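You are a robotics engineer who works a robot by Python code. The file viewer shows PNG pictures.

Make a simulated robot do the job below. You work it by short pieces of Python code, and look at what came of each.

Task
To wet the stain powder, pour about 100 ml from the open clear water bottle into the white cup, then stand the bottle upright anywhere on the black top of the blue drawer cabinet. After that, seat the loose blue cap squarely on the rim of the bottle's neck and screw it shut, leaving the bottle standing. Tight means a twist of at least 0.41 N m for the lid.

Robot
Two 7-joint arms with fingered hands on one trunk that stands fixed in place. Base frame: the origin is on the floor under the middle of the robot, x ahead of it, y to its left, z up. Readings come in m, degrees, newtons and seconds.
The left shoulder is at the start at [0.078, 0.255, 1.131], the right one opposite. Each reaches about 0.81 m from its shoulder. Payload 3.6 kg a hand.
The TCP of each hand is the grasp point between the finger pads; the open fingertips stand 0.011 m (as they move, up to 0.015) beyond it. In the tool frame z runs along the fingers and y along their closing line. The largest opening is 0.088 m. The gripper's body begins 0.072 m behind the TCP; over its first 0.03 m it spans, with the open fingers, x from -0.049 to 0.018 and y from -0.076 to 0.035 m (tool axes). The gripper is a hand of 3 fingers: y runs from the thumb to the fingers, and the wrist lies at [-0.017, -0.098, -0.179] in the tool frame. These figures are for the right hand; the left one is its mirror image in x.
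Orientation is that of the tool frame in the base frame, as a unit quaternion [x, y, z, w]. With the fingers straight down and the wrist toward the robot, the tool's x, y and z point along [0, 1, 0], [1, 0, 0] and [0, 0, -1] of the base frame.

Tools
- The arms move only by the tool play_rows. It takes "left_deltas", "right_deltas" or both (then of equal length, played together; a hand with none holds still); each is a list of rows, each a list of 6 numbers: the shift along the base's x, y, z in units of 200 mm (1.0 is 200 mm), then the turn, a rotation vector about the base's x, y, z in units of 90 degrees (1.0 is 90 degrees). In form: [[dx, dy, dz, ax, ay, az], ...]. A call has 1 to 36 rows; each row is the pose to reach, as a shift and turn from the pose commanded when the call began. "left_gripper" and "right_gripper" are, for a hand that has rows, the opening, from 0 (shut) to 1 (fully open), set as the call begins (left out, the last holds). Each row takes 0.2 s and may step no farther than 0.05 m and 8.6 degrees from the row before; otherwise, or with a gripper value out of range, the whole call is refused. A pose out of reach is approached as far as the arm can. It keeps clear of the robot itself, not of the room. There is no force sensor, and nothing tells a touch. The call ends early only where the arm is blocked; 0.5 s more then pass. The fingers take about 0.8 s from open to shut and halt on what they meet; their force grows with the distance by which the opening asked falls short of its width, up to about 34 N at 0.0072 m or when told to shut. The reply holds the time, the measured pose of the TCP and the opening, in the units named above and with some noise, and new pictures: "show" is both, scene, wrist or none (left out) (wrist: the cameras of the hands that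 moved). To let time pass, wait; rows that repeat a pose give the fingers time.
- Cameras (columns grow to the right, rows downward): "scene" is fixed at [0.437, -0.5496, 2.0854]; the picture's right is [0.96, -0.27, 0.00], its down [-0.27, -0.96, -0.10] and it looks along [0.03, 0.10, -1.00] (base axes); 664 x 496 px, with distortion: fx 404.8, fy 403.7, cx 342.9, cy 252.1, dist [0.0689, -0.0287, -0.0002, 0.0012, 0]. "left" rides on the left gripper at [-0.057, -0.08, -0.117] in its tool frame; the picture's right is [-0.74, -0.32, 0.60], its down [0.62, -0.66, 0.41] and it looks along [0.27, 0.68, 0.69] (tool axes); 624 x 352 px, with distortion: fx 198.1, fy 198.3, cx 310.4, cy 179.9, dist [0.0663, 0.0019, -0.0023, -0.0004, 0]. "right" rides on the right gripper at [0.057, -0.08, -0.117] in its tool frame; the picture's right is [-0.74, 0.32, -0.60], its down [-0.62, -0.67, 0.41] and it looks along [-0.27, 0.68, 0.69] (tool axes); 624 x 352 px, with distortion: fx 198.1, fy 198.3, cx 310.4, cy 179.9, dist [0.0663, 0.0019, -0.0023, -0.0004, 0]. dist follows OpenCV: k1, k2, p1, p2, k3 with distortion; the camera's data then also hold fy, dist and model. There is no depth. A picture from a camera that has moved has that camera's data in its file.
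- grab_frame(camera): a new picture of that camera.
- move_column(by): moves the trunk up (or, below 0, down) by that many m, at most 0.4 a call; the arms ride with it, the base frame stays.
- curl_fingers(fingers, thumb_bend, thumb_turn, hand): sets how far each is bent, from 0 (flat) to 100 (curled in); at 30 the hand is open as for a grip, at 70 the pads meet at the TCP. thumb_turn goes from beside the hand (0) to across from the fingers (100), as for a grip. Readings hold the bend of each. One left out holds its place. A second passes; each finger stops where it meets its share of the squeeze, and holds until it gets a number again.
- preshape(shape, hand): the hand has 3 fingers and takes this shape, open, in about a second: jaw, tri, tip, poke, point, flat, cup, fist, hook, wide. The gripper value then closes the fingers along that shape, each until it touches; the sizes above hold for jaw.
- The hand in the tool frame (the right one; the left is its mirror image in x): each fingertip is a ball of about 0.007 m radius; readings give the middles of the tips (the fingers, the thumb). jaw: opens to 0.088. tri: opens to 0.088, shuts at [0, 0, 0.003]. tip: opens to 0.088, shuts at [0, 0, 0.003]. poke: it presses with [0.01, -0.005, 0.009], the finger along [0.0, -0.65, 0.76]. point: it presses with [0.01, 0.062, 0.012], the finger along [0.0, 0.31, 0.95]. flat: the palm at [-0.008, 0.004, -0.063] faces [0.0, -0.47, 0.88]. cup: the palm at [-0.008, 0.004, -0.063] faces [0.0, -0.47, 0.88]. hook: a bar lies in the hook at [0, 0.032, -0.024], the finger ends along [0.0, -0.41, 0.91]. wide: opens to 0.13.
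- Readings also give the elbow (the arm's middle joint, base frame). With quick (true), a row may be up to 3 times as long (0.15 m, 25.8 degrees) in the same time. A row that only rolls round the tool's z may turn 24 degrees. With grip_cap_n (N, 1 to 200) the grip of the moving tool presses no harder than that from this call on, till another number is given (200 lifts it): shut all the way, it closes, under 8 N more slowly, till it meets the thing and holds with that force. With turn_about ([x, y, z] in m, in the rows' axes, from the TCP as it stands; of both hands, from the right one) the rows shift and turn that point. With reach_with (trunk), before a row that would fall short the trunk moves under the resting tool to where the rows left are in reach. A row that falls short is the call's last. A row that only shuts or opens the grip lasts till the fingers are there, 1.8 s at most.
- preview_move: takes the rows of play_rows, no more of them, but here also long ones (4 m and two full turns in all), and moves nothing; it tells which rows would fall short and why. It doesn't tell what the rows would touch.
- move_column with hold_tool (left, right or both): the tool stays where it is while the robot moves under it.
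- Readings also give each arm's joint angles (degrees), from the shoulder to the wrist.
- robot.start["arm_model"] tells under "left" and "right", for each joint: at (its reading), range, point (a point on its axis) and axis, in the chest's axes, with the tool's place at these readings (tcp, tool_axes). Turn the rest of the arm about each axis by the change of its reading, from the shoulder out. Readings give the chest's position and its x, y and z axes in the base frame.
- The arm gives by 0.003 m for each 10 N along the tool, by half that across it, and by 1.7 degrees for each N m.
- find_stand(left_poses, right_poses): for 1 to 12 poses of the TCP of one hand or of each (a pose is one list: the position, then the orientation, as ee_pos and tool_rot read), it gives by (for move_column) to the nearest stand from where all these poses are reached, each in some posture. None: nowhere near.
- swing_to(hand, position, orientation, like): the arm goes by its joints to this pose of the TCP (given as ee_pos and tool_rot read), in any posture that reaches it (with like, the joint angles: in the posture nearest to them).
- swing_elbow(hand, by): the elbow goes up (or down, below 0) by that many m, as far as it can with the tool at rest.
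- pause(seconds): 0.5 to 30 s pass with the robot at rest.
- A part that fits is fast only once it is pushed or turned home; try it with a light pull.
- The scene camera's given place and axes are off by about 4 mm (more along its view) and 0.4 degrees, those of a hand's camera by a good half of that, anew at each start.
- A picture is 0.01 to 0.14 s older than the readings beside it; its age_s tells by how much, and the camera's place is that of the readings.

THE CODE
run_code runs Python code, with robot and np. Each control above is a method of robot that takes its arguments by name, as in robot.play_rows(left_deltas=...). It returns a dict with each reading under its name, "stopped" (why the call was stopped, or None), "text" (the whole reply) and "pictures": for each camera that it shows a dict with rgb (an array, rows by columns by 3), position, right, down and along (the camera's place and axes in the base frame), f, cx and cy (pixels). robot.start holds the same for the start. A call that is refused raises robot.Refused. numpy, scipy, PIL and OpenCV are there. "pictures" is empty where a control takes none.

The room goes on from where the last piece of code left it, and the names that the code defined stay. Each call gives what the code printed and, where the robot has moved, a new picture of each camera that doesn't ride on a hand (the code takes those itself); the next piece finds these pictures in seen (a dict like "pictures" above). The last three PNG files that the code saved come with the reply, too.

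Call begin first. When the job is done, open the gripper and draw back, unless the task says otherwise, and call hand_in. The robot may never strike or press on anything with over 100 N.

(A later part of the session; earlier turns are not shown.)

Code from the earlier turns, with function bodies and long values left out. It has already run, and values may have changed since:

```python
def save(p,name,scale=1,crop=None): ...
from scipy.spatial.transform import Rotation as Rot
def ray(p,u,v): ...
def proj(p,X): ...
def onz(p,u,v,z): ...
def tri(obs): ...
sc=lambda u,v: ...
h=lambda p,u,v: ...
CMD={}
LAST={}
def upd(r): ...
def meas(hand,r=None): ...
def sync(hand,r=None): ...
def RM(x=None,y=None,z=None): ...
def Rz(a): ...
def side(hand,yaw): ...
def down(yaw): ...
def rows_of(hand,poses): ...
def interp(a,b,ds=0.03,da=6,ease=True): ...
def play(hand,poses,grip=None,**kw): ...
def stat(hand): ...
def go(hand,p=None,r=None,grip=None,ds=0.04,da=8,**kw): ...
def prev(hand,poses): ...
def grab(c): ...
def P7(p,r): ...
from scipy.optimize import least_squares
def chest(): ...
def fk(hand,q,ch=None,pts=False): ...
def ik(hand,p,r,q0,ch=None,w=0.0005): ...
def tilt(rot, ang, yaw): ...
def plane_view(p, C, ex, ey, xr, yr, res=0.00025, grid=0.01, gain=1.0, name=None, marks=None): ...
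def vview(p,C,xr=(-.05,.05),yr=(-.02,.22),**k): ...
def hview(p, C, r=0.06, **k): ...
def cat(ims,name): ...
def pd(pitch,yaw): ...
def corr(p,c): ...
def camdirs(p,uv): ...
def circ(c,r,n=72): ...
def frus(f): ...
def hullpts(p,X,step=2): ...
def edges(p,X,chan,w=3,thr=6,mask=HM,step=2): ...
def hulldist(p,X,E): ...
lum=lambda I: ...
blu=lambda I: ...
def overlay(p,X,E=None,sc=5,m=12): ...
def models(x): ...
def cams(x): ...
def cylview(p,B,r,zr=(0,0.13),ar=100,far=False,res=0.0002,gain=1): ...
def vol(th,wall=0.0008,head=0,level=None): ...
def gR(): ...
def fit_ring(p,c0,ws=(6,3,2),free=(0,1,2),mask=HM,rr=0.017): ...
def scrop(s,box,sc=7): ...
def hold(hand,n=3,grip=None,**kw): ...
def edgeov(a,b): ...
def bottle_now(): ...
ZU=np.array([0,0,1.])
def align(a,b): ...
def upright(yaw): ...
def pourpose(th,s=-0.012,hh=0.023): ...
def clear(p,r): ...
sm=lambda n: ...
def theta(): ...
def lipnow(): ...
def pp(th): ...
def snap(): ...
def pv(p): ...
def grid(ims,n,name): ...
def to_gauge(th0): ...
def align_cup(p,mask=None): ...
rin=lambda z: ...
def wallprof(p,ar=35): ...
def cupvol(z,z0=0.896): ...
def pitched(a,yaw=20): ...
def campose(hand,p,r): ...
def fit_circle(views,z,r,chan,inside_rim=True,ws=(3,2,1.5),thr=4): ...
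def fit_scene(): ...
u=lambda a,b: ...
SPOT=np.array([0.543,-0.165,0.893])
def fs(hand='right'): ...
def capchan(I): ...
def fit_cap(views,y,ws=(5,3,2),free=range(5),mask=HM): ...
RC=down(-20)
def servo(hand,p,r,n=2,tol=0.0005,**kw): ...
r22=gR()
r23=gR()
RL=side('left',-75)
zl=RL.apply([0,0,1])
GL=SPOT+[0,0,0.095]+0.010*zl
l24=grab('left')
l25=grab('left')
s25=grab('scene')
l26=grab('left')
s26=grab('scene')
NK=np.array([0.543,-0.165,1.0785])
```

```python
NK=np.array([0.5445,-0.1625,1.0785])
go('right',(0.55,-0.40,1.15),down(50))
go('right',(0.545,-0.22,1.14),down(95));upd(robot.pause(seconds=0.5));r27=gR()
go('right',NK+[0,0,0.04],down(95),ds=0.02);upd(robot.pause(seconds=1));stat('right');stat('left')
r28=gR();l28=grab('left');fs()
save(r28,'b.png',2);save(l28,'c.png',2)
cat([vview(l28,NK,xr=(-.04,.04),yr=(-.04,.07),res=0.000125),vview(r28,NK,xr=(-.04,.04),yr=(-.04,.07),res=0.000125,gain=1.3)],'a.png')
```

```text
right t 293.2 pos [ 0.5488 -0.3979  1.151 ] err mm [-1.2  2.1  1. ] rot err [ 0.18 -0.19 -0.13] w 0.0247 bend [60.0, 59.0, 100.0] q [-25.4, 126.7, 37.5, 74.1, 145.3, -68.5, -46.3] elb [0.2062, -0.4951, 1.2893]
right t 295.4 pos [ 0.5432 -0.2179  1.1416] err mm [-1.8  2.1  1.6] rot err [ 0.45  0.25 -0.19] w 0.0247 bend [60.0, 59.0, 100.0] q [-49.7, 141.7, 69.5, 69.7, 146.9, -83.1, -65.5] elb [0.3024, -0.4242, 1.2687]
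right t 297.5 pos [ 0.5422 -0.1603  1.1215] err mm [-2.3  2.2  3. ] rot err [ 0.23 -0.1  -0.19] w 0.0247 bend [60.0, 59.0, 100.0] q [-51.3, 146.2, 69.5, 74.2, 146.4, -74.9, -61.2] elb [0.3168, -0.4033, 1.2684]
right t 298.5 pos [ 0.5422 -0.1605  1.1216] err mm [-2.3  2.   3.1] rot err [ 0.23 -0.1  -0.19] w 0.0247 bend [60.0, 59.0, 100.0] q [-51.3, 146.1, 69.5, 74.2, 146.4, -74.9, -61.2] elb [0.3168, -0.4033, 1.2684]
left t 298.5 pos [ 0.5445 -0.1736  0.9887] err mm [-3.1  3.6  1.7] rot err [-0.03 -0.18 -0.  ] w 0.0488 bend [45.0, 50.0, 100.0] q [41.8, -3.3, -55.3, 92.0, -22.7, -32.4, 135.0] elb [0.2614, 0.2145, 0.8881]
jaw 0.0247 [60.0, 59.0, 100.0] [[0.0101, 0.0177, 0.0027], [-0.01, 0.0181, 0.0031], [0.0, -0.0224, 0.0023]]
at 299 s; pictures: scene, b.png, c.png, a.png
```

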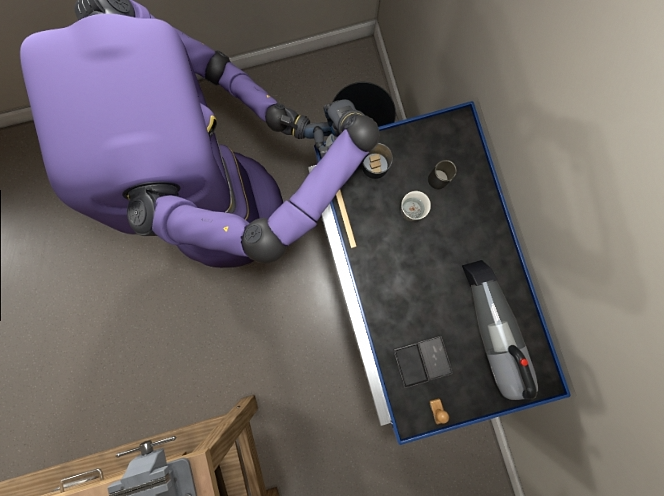

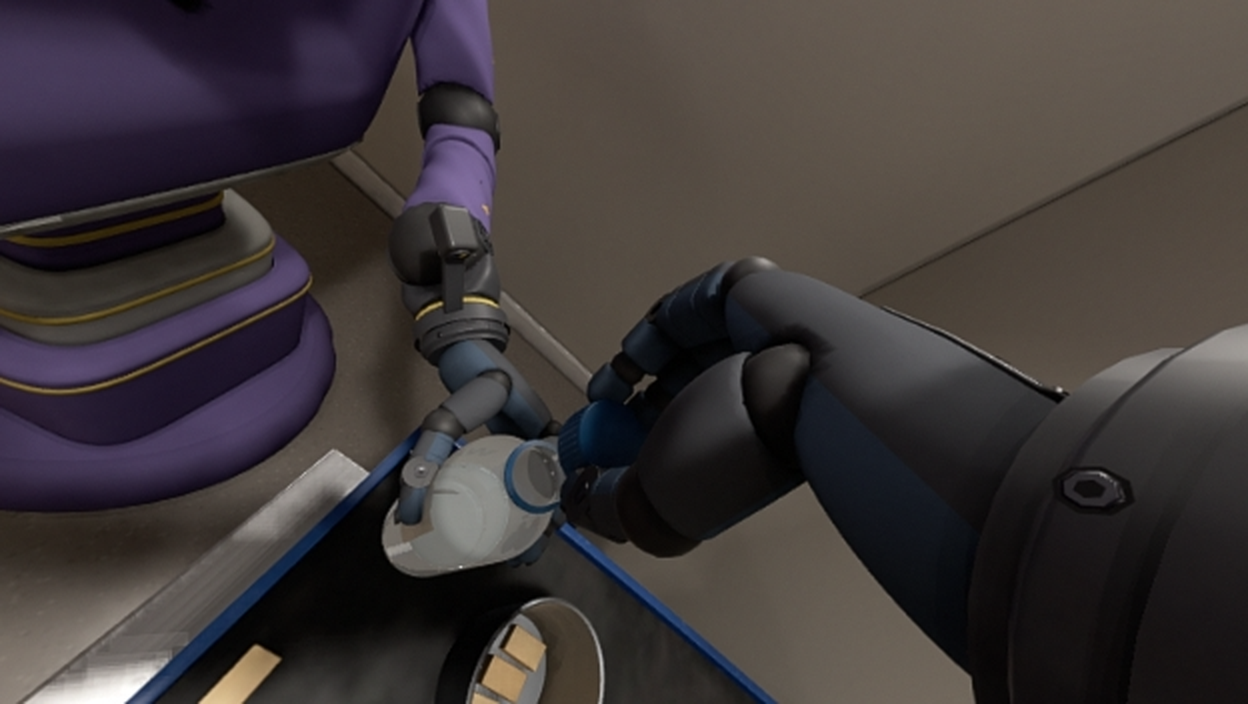

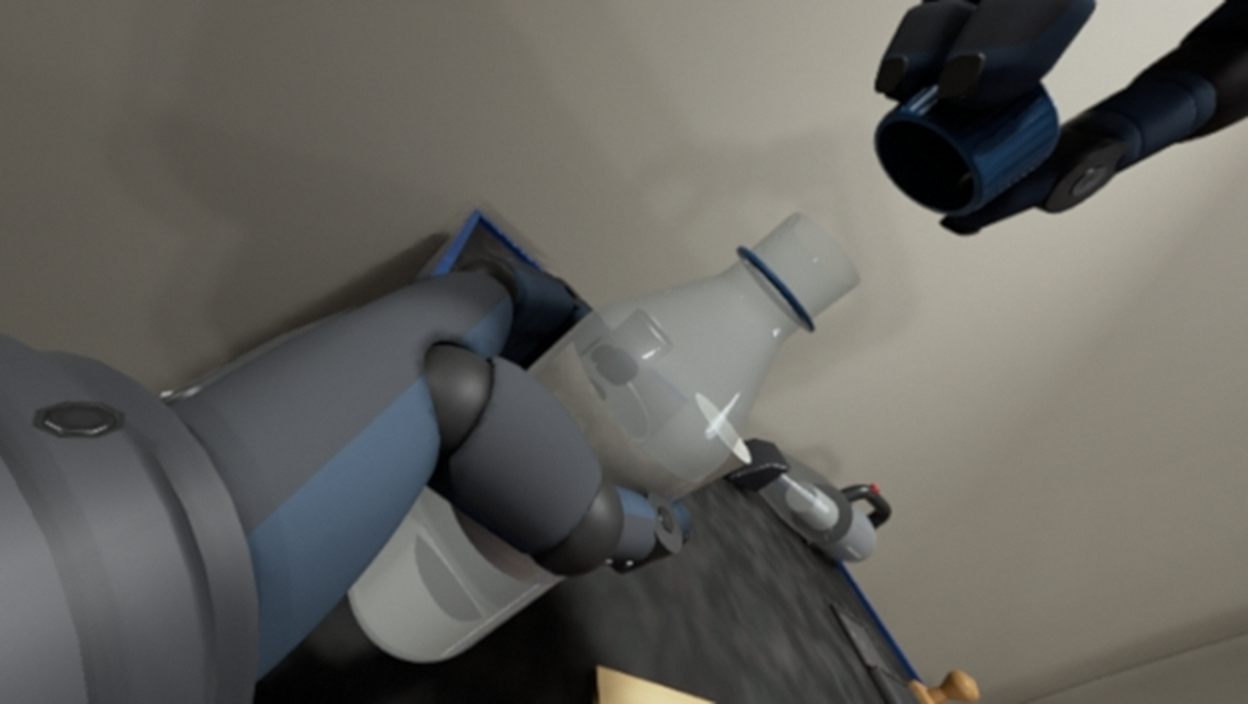

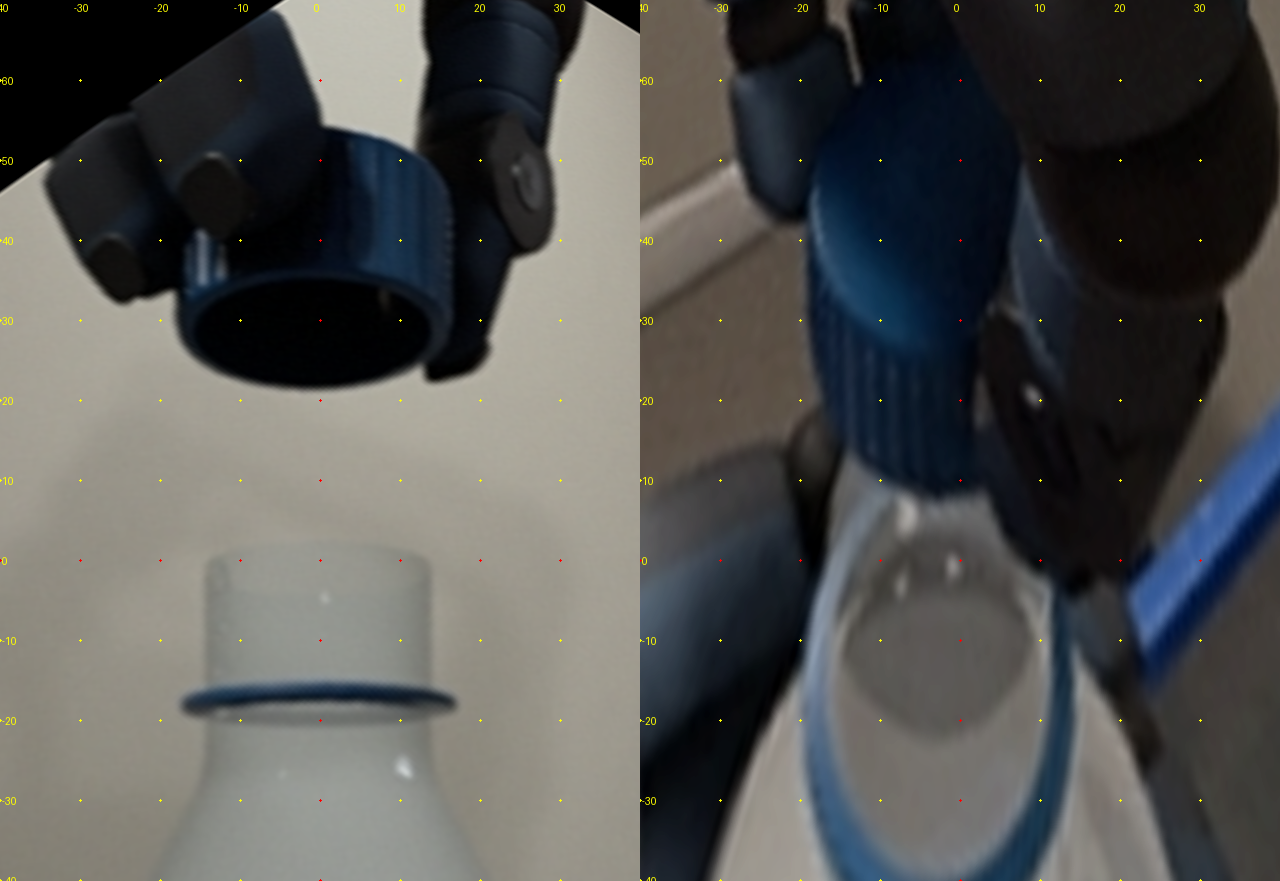

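```python
CT=np.array([0,-0.0006,0])
def cappose(c,yaw): r=down(yaw);return np.array(c)-r.apply(CT),r
def lv(p,yr=(-.03,.05),**k): return vview(p,NK,xr=(-.028,.028),yr=yr,res=0.000125,**k)
C0=NK+[0,0,0.028]
go('right',*cappose(C0,95),ds=0.01)
Is=[];y0=95
for y1 in(95,65,35,5):
    if y1!=y0: play('right',[cappose(C0,y) for y in np.linspace(y0,y1,7)[1:]])
    y0=y1;upd(robot.pause(seconds=0.5));stat('right');Is.append(lv(grab('left')))
cat(Is,'a.png')
play('right',[cappose(C0,y) for y in np.linspace(5,95,16)[1:]]);stat('right')
```

```text
right t 299.3 pos [ 0.543  -0.1608  1.1079] err mm [-1.4  1.1  1.4] rot err [ 0.23 -0.1  -0.19] w 0.0247 bend [60.0, 59.0, 100.0] q [-52.3, 145.6, 69.1, 75.4, 145.9, -73.5, -61.7] elb [0.3203, -0.4073, 1.2657]
right t 299.8 pos [ 0.5429 -0.1607  1.1084] err mm [-1.5  1.2  1.9] rot err [ 0.23 -0.1  -0.19] w 0.0247 bend [60.0, 59.0, 100.0] q [-52.2, 145.6, 69.1, 75.4, 145.9, -73.5, -61.7] elb [0.3203, -0.4073, 1.2657]
right t 301.8 pos [ 0.5421 -0.1625  1.1086] err mm [-2.7 -0.5  2.1] rot err [ 0.22 -0.05  0.18] w 0.0244 bend [60.0, 59.0, 100.0] q [-42.8, 140.2, 60.8, 90.9, 135.2, -53.7, -28.0] elb [0.2858, -0.4338, 1.2851]
right t 303.9 pos [ 0.5418 -0.1621  1.1088] err mm [-3.2  0.1  2.3] rot err [ 0.31 -0.16  0.08] w 0.0244 bend [60.0, 59.0, 100.0] q [-34.9, 140.5, 55.3, 102.4, 111.5, -46.6, 19.9] elb [0.2637, -0.4345, 1.3126]
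right t 306.1 pos [ 0.5422 -0.1621  1.1085] err mm [-2.9  0.3  2. ] rot err [ 0.25 -0.07 -0.06] w 0.0239 bend [60.0, 60.0, 100.0] q [-37.8, 143.0, 62.6, 107.2, 89.4, -63.2, 65.0] elb [0.2762, -0.4219, 1.3113]
right t 309.5 pos [ 0.5435 -0.1602  1.1073] err mm [-0.9  1.7  0.8] rot err [0.68 0.14 0.27] w 0.0241 bend [60.0, 59.0, 100.0] q [-58.6, 144.2, 80.3, 75.2, 138.1, -77.5, -57.4] elb [0.3265, -0.4146, 1.2366]
at 309 s; pictures: scene, a.png
```

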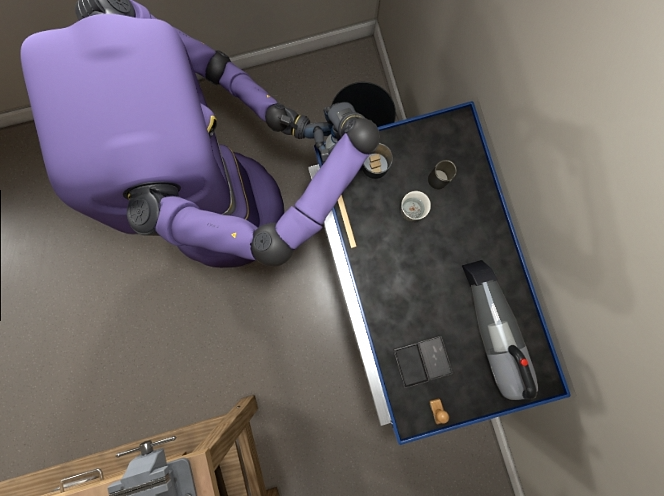

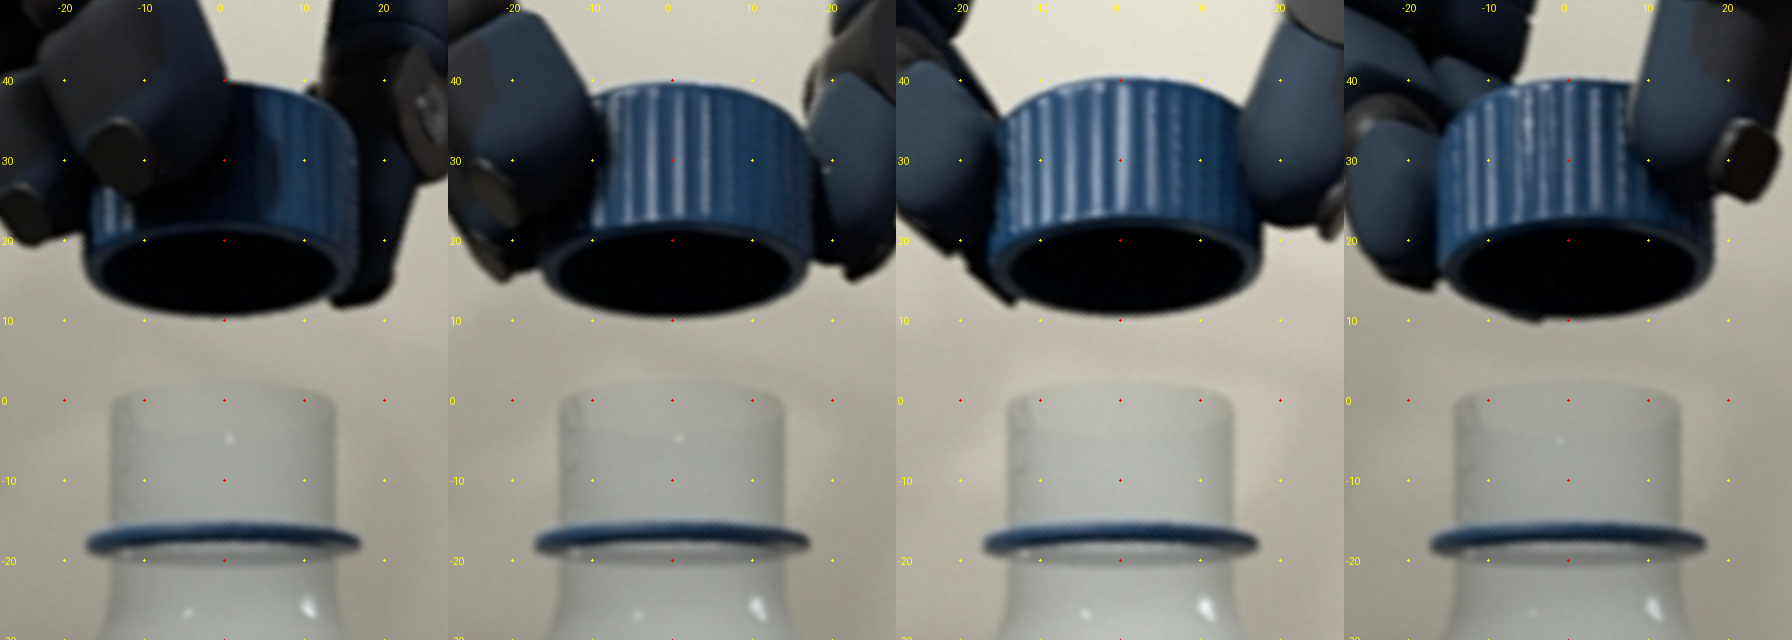

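```python
LVW=[];y0=95
for y1 in(95,50,5):
    if y1!=y0: play('right',[cappose(C0,y) for y in np.linspace(y0,y1,9)[1:]])
    y0=y1;upd(robot.pause(seconds=0.8));LVW.append((grab('left'),meas('right')))
play('right',[cappose(C0,y) for y in np.linspace(5,95,16)[1:]])
def tcirc(c,tx,ty,r,n=96): return np.array(c)+Rot.from_rotvec([tx,ty,0]).apply(circ((0,0,0),r,n))
def mod(y,i):
    pm,rm=LVW[i][1];return pm+y[6+3*i:9+3*i]+rm.apply(tcirc(y[:3],y[3],y[4],y[5]))
y=np.r_[0,-0.0006,0.0135,0,0,0.0145,np.zeros(9)]
for w in(3,2,1.5,1.5):
    Es=[edges(LVW[i][0],mod(y,i),lambda I:-I[...,2],w,4,None,1) for i in range(3)]
    f=lambda y:np.r_[np.concatenate([hulldist(LVW[i][0],mod(y,i),Es[i])/.25 for i in range(3)]),y[6:]/.0004]
    y=least_squares(f,y,loss='soft_l1',x_scale=.001).x
print((y[:3]*1000).round(2),np.degrees(y[3:5]).round(2),y[5],(y[6:]*1000).round(1))
cat([overlay(LVW[i][0],mod(y,i),Es[i],sc=7) for i in range(3)],'a.png')
cat([lv(q[0]) for q in LVW],'b.png')
```

```text
[ 1.68 -3.37 15.34] [1.02 1.01] 0.015095760095044914 [ 4.5 -0.1  2.6 -0.1  2.6 -0.  -0.1  0.1 -1.2]
at 320 s; pictures: scene, a.png, b.png
```

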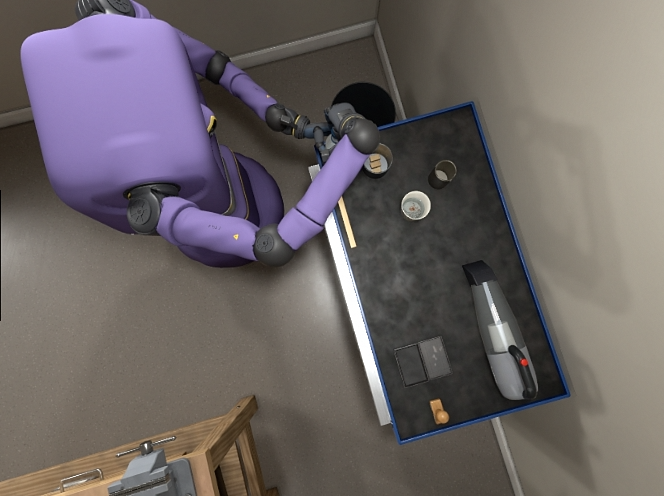

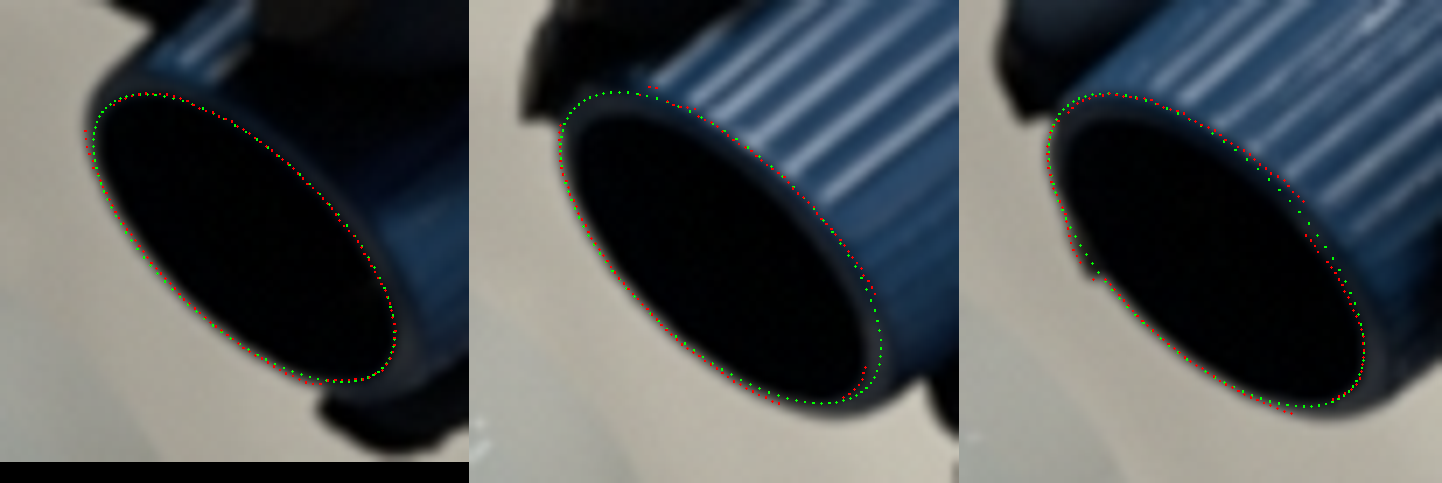

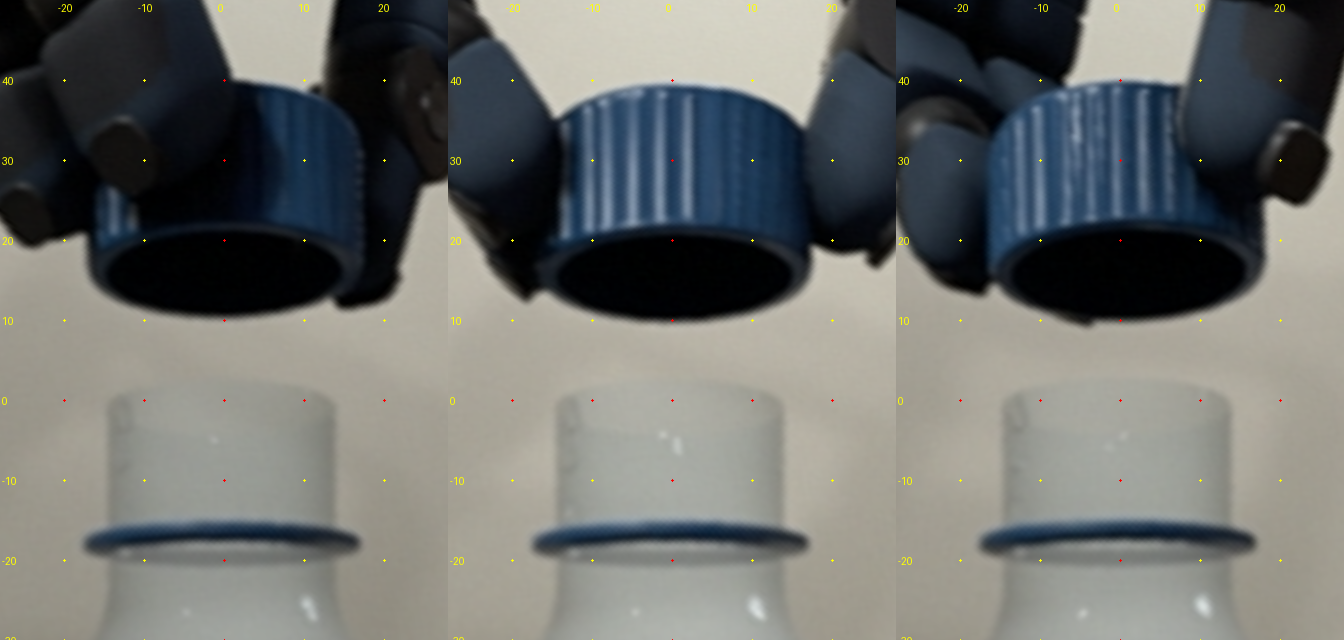

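```python
C1=C0+[0.0004,0.0005,-0.0143]
go('right',*cappose(C1,95),ds=0.006);upd(robot.pause(seconds=0.8));stat('right')
def rv(p,z=0.0): return plane_view(p,NK+[0,0,z],*(lambda d:(np.cross(d,ZU)/np.linalg.norm(np.cross(d,ZU)),np.cross(np.cross(d,ZU),d)/np.linalg.norm(np.cross(np.cross(d,ZU),d))))(NK-p['position']),(-.03,.03),(-.04,.04),res=0.000125,gain=1.7)
r29=gR();l29=grab('left')
cat([lv(l29),rv(r29),vview(r29,NK,xr=(-.03,.03),yr=(-.04,.04),res=0.000125,gain=1.7)],'a.png')
```

```text
right t 320.6 pos [ 0.5424 -0.1609  1.0949] err mm [-2.4  0.5  2.7] rot err [ 0.33  0.36 -0.07] w 0.0236 bend [60.0, 60.0, 100.0] q [-59.9, 143.7, 80.5, 76.4, 136.9, -76.4, -57.1] elb [0.3286, -0.415, 1.2302]
right t 321.4 pos [ 0.5426 -0.1609  1.0951] err mm [-2.2  0.5  2.9] rot err [ 0.33  0.36 -0.07] w 0.0236 bend [60.0, 60.0, 100.0] q [-59.9, 143.7, 80.5, 76.3, 136.9, -76.4, -57.1] elb [0.3286, -0.415, 1.2302]
at 321 s; pictures: scene, a.png
```

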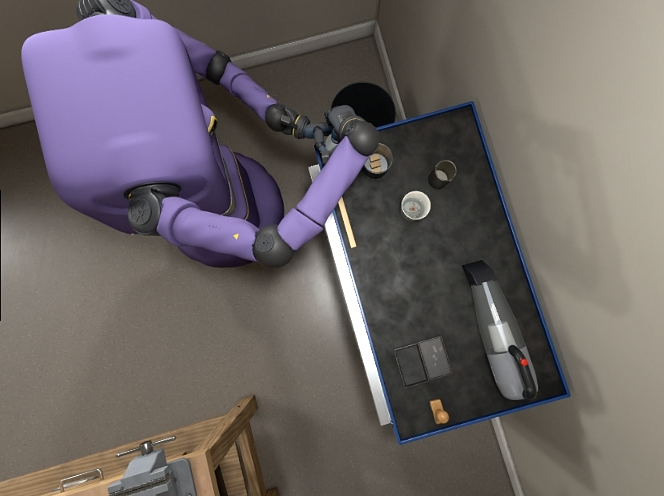

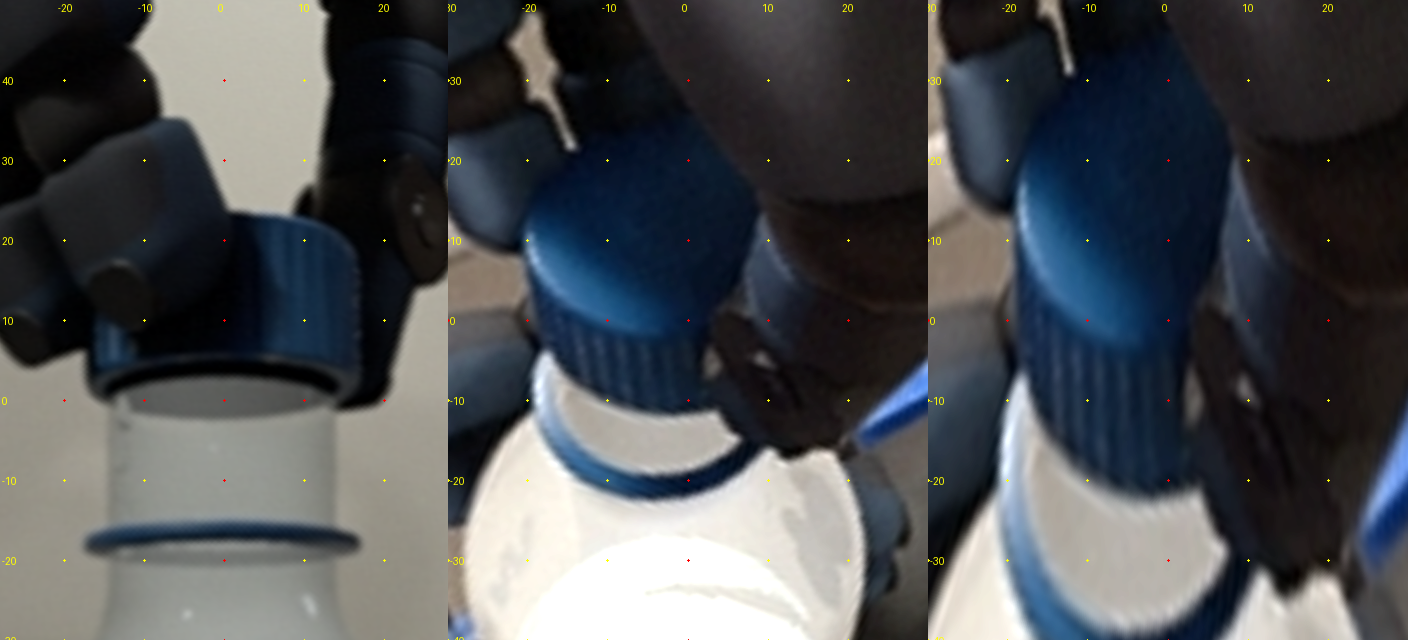

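```python
C1=C1+[-0.0012,0.0011,0]
go('right',*cappose(C1,95));upd(robot.pause(seconds=0.8));stat('right')
def look2(name='a.png'):
    r=gR();l=grab('left');I=[lv(l,yr=(-.035,.035)),vview(r,NK,xr=(-.03,.03),yr=(-.045,.025),res=0.000125,gain=1.7)]
    if name: cat(I,name)
    return I
look2()
```

```text
right t 322.0 pos [ 0.5412 -0.1598  1.0938] err mm [-2.4  0.5  1.6] rot err [ 0.33  0.36 -0.07] w 0.0236 bend [60.0, 60.0, 100.0] q [-59.8, 143.7, 80.5, 76.7, 136.9, -76.1, -56.8] elb [0.3286, -0.415, 1.2302]
right t 322.8 pos [ 0.5413 -0.1598  1.0939] err mm [-2.3  0.5  1.7] rot err [ 0.33  0.36 -0.07] w 0.0236 bend [60.0, 60.0, 100.0] q [-59.8, 143.7, 80.5, 76.7, 136.9, -76.1, -56.8] elb [0.3286, -0.415, 1.2302]
at 323 s; pictures: scene, a.png
```

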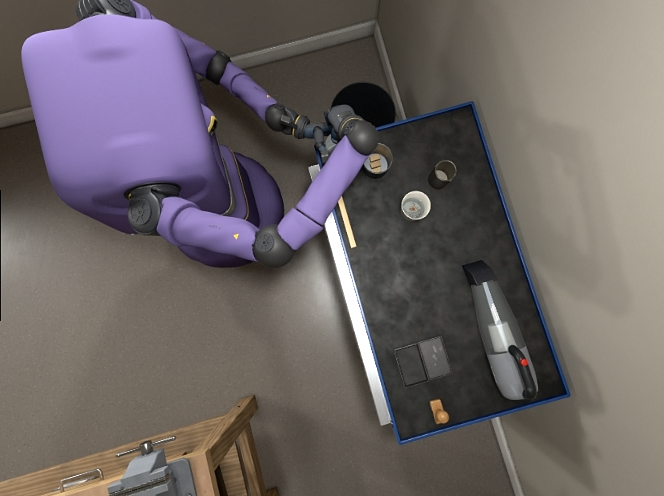

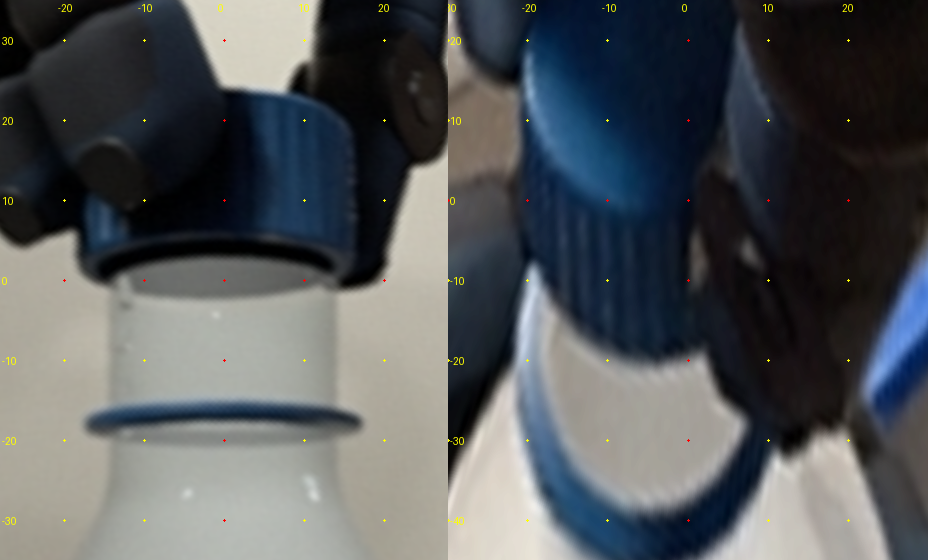

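```python
C1=C1+[-0.0003,-0.0006,0]
Is=[]
for k in range(1,5):
    play('right',[cappose(C1-[0,0,0.002*k],95)]*2);upd(robot.pause(seconds=0.5));stat('right');print('   L',LAST['left_ee_pos'])
    Is.append(lv(grab('left'),yr=(-.035,.035)))
cat(Is,'a.png');fs()
```

```text
right t 323.8 pos [ 0.5407 -0.1596  1.0906] err mm [-2.6  1.3  0.4] rot err [ 0.33  0.36 -0.07] w 0.0236 bend [60.0, 60.0, 100.0] q [-59.9, 143.5, 80.4, 77.0, 136.8, -75.9, -56.8] elb [0.3259, -0.4185, 1.2285]
   L [0.5444, -0.1736, 0.9887]
right t 324.8 pos [ 0.5413 -0.1593  1.0904] err mm [-2.   1.6  2.2] rot err [ 0.33  0.36 -0.07] w 0.0236 bend [60.0, 60.0, 100.0] q [-60.1, 143.4, 80.3, 77.3, 136.7, -75.6, -56.8] elb [0.3262, -0.4188, 1.2279]
   L [0.5444, -0.1736, 0.9887]
right t 325.9 pos [ 0.5433 -0.1595  1.088 ] err mm [-0.   1.4  1.8] rot err [ 0.33  0.36 -0.07] w 0.0236 bend [60.0, 60.0, 100.0] q [-60.3, 143.5, 80.2, 77.2, 136.7, -75.5, -57.0] elb [0.3268, -0.4173, 1.2293]
   L [0.5444, -0.1736, 0.9887]
right t 327.0 pos [ 0.5423 -0.1596  1.0857] err mm [-1.   1.3  1.5] rot err [ 0.33  0.36 -0.07] w 0.0236 bend [60.0, 60.0, 100.0] q [-60.4, 143.3, 80.2, 77.5, 136.6, -75.2, -57.0] elb [0.3284, -0.417, 1.2271]
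   L [0.5444, -0.1736, 0.9887]
jaw 0.0236 [60.0, 60.0, 100.0] [[0.0101, 0.0177, 0.0027], [-0.01, 0.0181, 0.0031], [0.0003, -0.0217, 0.0029]]
at 327 s; pictures: scene, a.png
```

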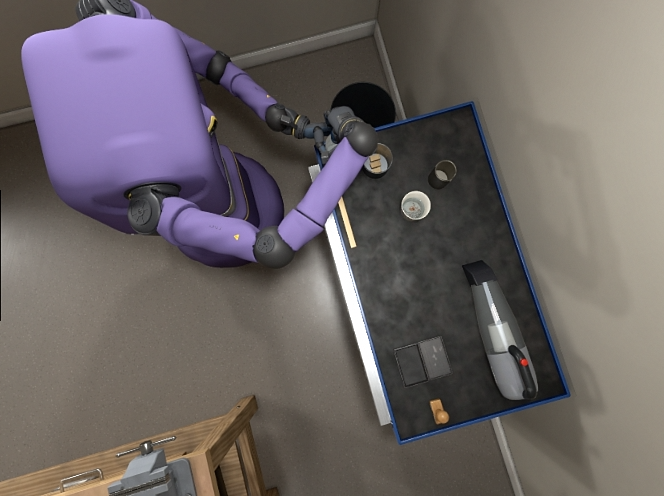

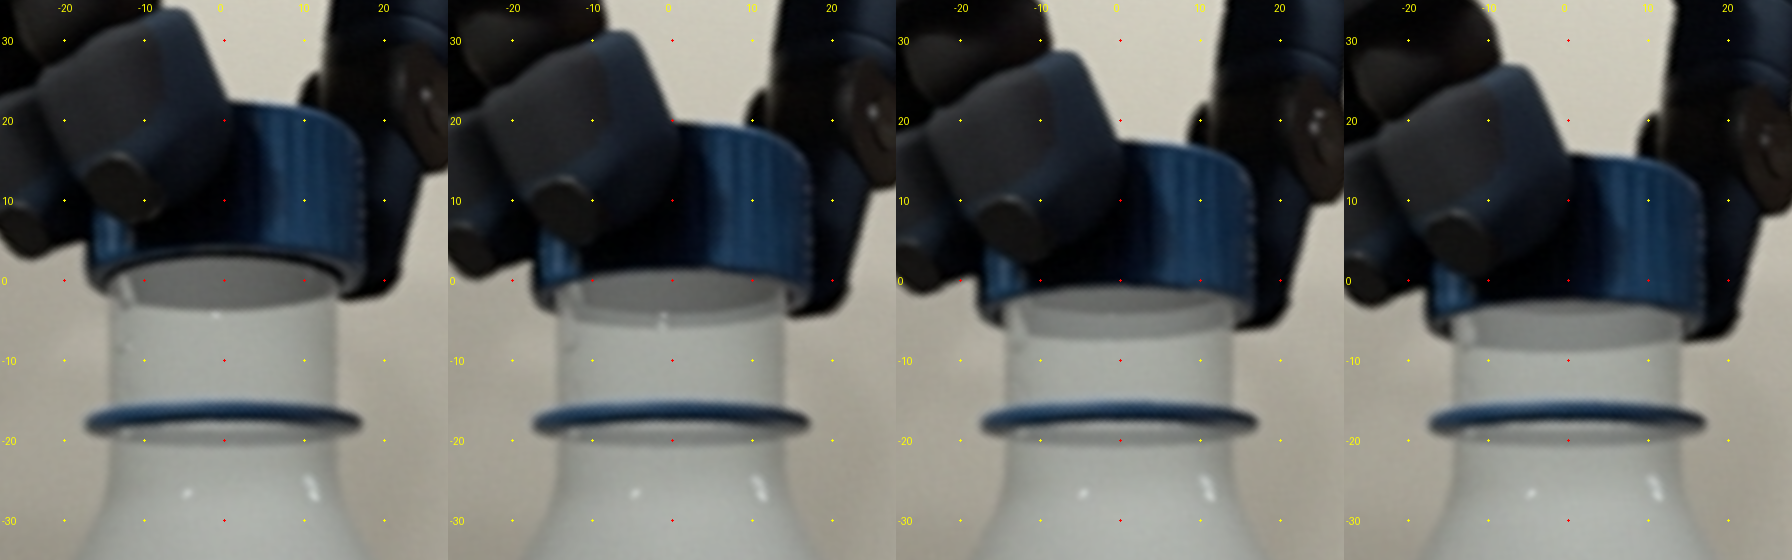

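```python
Is=[]
for dz in(0.0095,0.011,0.0125,0.014):
    play('right',[cappose(C1-[0,0,dz],95)]*2);upd(robot.pause(seconds=0.5));stat('right');print('   L',LAST['left_ee_pos'])
    Is.append(lv(grab('left'),yr=(-.035,.035)))
cat(Is,'a.png');fs()
```

```text
right t 328.3 pos [ 0.5424 -0.1601  1.0837] err mm [-0.9  0.8  1. ] rot err [ 0.33  0.36 -0.07] w 0.0236 bend [60.0, 60.0, 100.0] q [-60.5, 143.2, 80.1, 77.7, 136.5, -75.0, -57.1] elb [0.329, -0.416, 1.2276]
   L [0.5444, -0.1735, 0.9886]
right t 329.3 pos [ 0.5419 -0.1602  1.0826] err mm [-1.4  0.7  1.4] rot err [ 0.33  0.36 -0.07] w 0.0236 bend [60.0, 60.0, 100.0] q [-60.6, 143.0, 80.0, 78.0, 136.4, -74.8, -57.1] elb [0.3261, -0.4202, 1.2269]
   L [0.5444, -0.1736, 0.9886]
right t 330.7 pos [ 0.5411 -0.1608  1.081 ] err mm [-2.2  0.1  1.3] rot err [0.23 0.01 0.04] w 0.0235 bend [60.0, 60.0, 100.0] q [-60.7, 142.9, 80.0, 78.2, 136.2, -74.4, -57.3] elb [0.3292, -0.4187, 1.224]
   L [0.5445, -0.1736, 0.9885]
right t 331.7 pos [ 0.542  -0.1589  1.0812] err mm [-1.3  2.   3. ] rot err [ 0.35 -0.1   0.04] w 0.0231 bend [60.0, 60.0, 100.0] q [-60.8, 142.9, 80.0, 78.3, 136.2, -74.3, -57.4] elb [0.3292, -0.4187, 1.224]
   L [0.5444, -0.1736, 0.9885]
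jaw 0.0231 [60.0, 60.0, 100.0] [[0.0096, 0.0176, 0.0025], [-0.0097, 0.0172, 0.0031], [0.0002, -0.0222, 0.0023]]
at 332 s; pictures: scene, a.png
```

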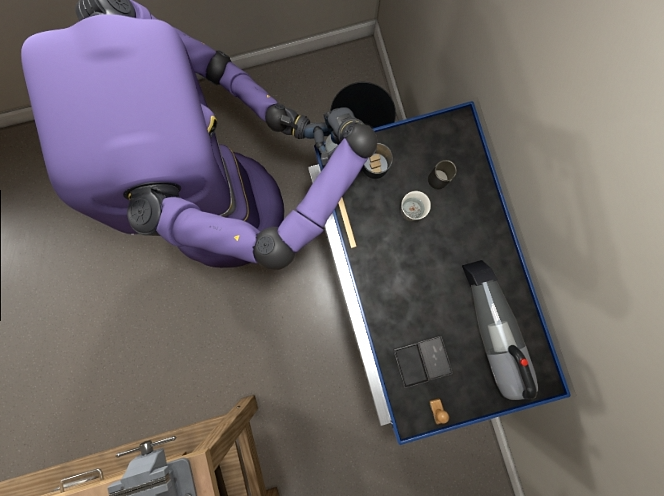

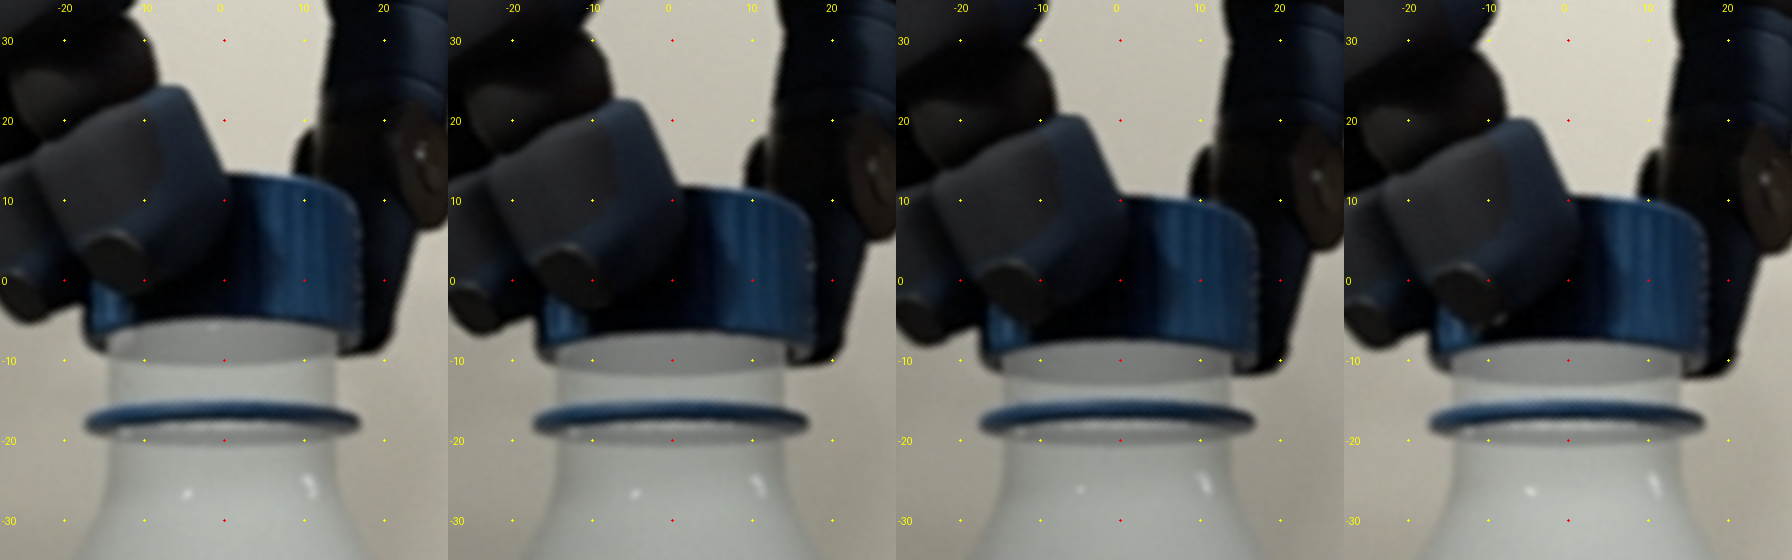

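```python
DZ=0.0138
def turn(y0,y1,dz0,dz1,step=4):
    n=int(np.ceil(abs(y1-y0)/step))
    return play('right',[cappose(C1-[0,0,d],y) for y,d in zip(np.linspace(y0,y1,n+1)[1:],np.linspace(dz0,dz1,n+1)[1:])])
def lview(): return vview(grab('left'),NK,xr=(-.028,.028),yr=(-.035,.025),res=0.000125)
Is=[lview()]
for a,b in((95,65),(65,35),(35,5)):
    turn(a,b,DZ,DZ+0.00025);DZ+=0.00025
    upd(robot.pause(seconds=0.5));stat('right');print('   L',LAST['left_ee_pos'],LAST['left_tool_rot']);Is.append(lview())
cat(Is,'a.png');fs();l30=grab('left');edgeov(l26,l30).save('b.png')
```

```text
right t 334.3 pos [ 0.5421 -0.1586  1.0811] err mm [-1.6  2.4  2.9] rot err [ 0.56 -0.12  0.04] w 0.023 bend [60.0, 60.0, 100.0] q [-51.4, 137.0, 70.0, 93.8, 125.1, -54.7, -22.5] elb [0.2945, -0.4478, 1.2531]
   L [0.5443, -0.1736, 0.9887] [0.431, 0.56, -0.431, 0.561]
right t 336.9 pos [ 0.5417 -0.16    1.0803] err mm [-2.2  1.2  2.4] rot err [ 0.56 -0.16 -0.03] w 0.0228 bend [60.0, 60.0, 100.0] q [-37.3, 139.6, 54.7, 105.3, 106.3, -44.0, 23.7] elb [0.269, -0.4371, 1.3009]
   L [0.5443, -0.174, 0.9887] [0.431, 0.561, -0.43, 0.561]
right t 339.4 pos [ 0.5418 -0.1599  1.0798] err mm [-2.2  1.5  2.2] rot err [ 0.11 -0.56  0.11] w 0.0233 bend [60.0, 60.0, 100.0] q [-40.2, 142.4, 61.5, 110.4, 84.3, -61.4, 69.1] elb [0.282, -0.4243, 1.3003]
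   L [0.5448, -0.1744, 0.9899] [0.431, 0.56, -0.43, 0.562]
jaw 0.0233 [60.0, 60.0, 100.0] [[0.0101, 0.0172, 0.0038], [-0.0098, 0.0181, 0.0037], [-0.0001, -0.0221, 0.0017]]
at 339 s; pictures: scene, a.png, b.png
```

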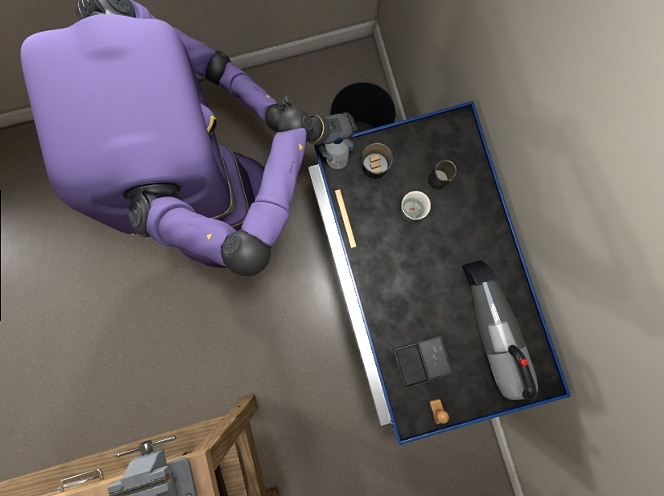

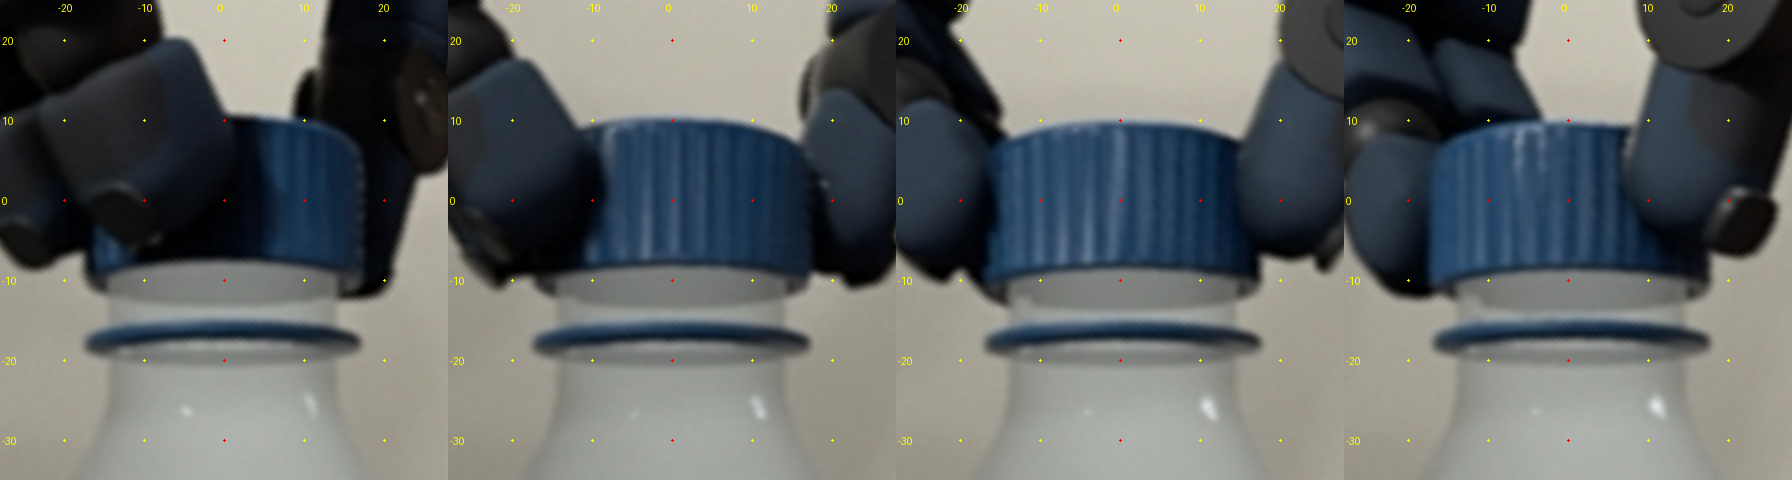

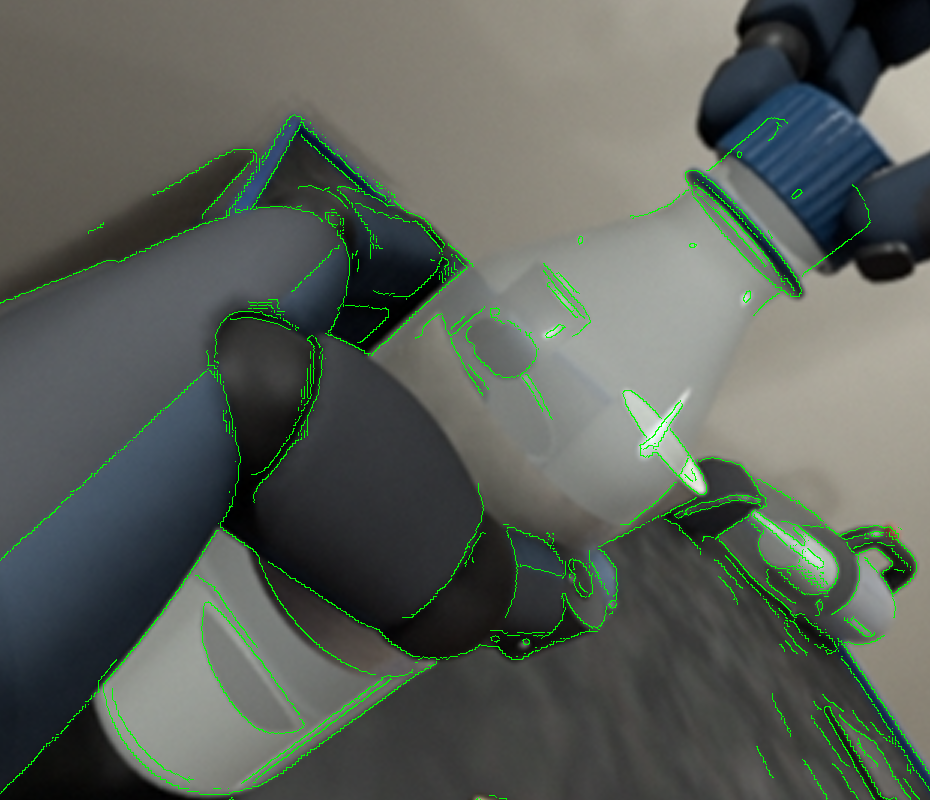

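```python
TOT=90
def yawerr(hand):
    p,r=meas(hand);return (r*CMD[hand][1].inv()).as_rotvec(degrees=True)[2]
def regrip(y0,y1=95,cap=200):
    global DZ
    play('right',[cappose(C1-[0,0,DZ-0.001],y0)]*3,0.58,grip_cap_n=200)
    turn(y0,y1,DZ-0.001,DZ,step=6)
    play('right',[cappose(C1-[0,0,DZ],y1)]*2,0.42)
    play('right',[cappose(C1-[0,0,DZ],y1)]*3,0.0,grip_cap_n=8)
    play('right',[cappose(C1-[0,0,DZ],y1)]*3,0.0,grip_cap_n=cap);stat('right');fs()
def stroke(y0,y1,step=10,lim=0.45):
    global DZ,TOT
    y=y0;l0=yawerr('left');Is=[lview()]
    while y>y1+1e-6:
        d=step/360*0.0032
        turn(y,y-step,DZ,DZ+d,step=3.4);DZ+=d;y-=step;TOT+=step
        er,el=yawerr('right'),yawerr('left')
        print(TOT,y,'R %.2f L %.2f'%(er,el),((meas('right')[0]-CMD['right'][0])*1000).round(1),LAST['left_ee_pos'],LAST['right_fingertips'],LAST['left_joint angles'][4:])
        if round(y0-y)%30==0: Is.append(lview())
        if er>lim+.15 or el-l0<-lim: print('torque rising');Is.append(lview());break
    cat(Is,'a.png');return y
DZ+=0.0005
regrip(5)
Y=stroke(95,5)
```

```text
right t 348.5 pos [ 0.5407 -0.159   1.0787] err mm [-2.6  1.9  1.5] rot err [ 0.35 -0.21  0.04] w 0.0216 bend [60.0, 60.0, 100.0] q [-62.5, 142.6, 81.6, 78.7, 134.7, -74.3, -56.9] elb [0.3268, -0.4215, 1.2189]
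jaw 0.0216 [60.0, 60.0, 100.0] [[0.011, 0.0187, 0.0035], [-0.01, 0.0181, 0.0027], [0.0, -0.0208, 0.0025]]
100 85 R -0.04 L -0.12 [-1.6  0.5  2.1] [0.5443, -0.1732, 0.9888] [[0.011, 0.0187, 0.0035], [-0.01, 0.0181, 0.0027], [0.0, -0.0208, 0.0025]] [-22.8, -32.4, 135.5]
110 75 R 0.30 L -0.12 [-2.2  1.5  2.1] [0.5445, -0.1729, 0.9888] [[0.011, 0.0187, 0.0035], [-0.01, 0.0181, 0.0027], [0.0, -0.0208, 0.0025]] [-22.7, -32.4, 135.5]
120 65 R 0.29 L -0.12 [-2.2  1.7  2. ] [0.5444, -0.173, 0.9888] [[0.011, 0.0187, 0.0035], [-0.01, 0.0181, 0.0027], [0.0, -0.0208, 0.0025]] [-22.7, -32.4, 135.5]
130 55 R 0.34 L -0.12 [-1.9  0.2  0.7] [0.5442, -0.1746, 0.9878] [[0.011, 0.0187, 0.0035], [-0.01, 0.0181, 0.0027], [0.0, -0.0208, 0.0025]] [-22.8, -32.4, 135.5]
140 45 R 0.33 L -0.12 [-2.8 -0.1  2. ] [0.5445, -0.1747, 0.9877] [[0.011, 0.0187, 0.0035], [-0.01, 0.0181, 0.0027], [0.0, -0.0208, 0.0025]] [-22.7, -32.4, 135.5]
150 35 R 0.23 L -0.12 [-0.9  1.5  1.3] [0.5447, -0.1743, 0.9877] [[0.011, 0.0187, 0.0035], [-0.01, 0.0181, 0.0027], [0.0, -0.0208, 0.0025]] [-22.6, -32.5, 135.5]
160 25 R 0.32 L -0.12 [-0.6  1.   1.3] [0.5447, -0.1745, 0.9877] [[0.011, 0.0187, 0.0035], [-0.01, 0.0181, 0.0027], [0.0, -0.0208, 0.0025]] [-22.2, -33.0, 135.3]
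170 15 R 0.21 L -0.07 [-0.6  1.4  1.6] [0.5447, -0.1744, 0.9878] [[0.011, 0.0187, 0.0035], [-0.01, 0.0181, 0.0027], [0.0, -0.0208, 0.0025]] [-22.2, -32.9, 135.3]
180 5 R 0.35 L -0.05 [-0.8  1.5  1.5] [0.5446, -0.1743, 0.9876] [[0.011, 0.0187, 0.0035], [-0.01, 0.0181, 0.0027], [0.0, -0.0208, 0.0025]] [-22.6, -32.7, 135.4]
at 357 s; pictures: scene, a.png
```

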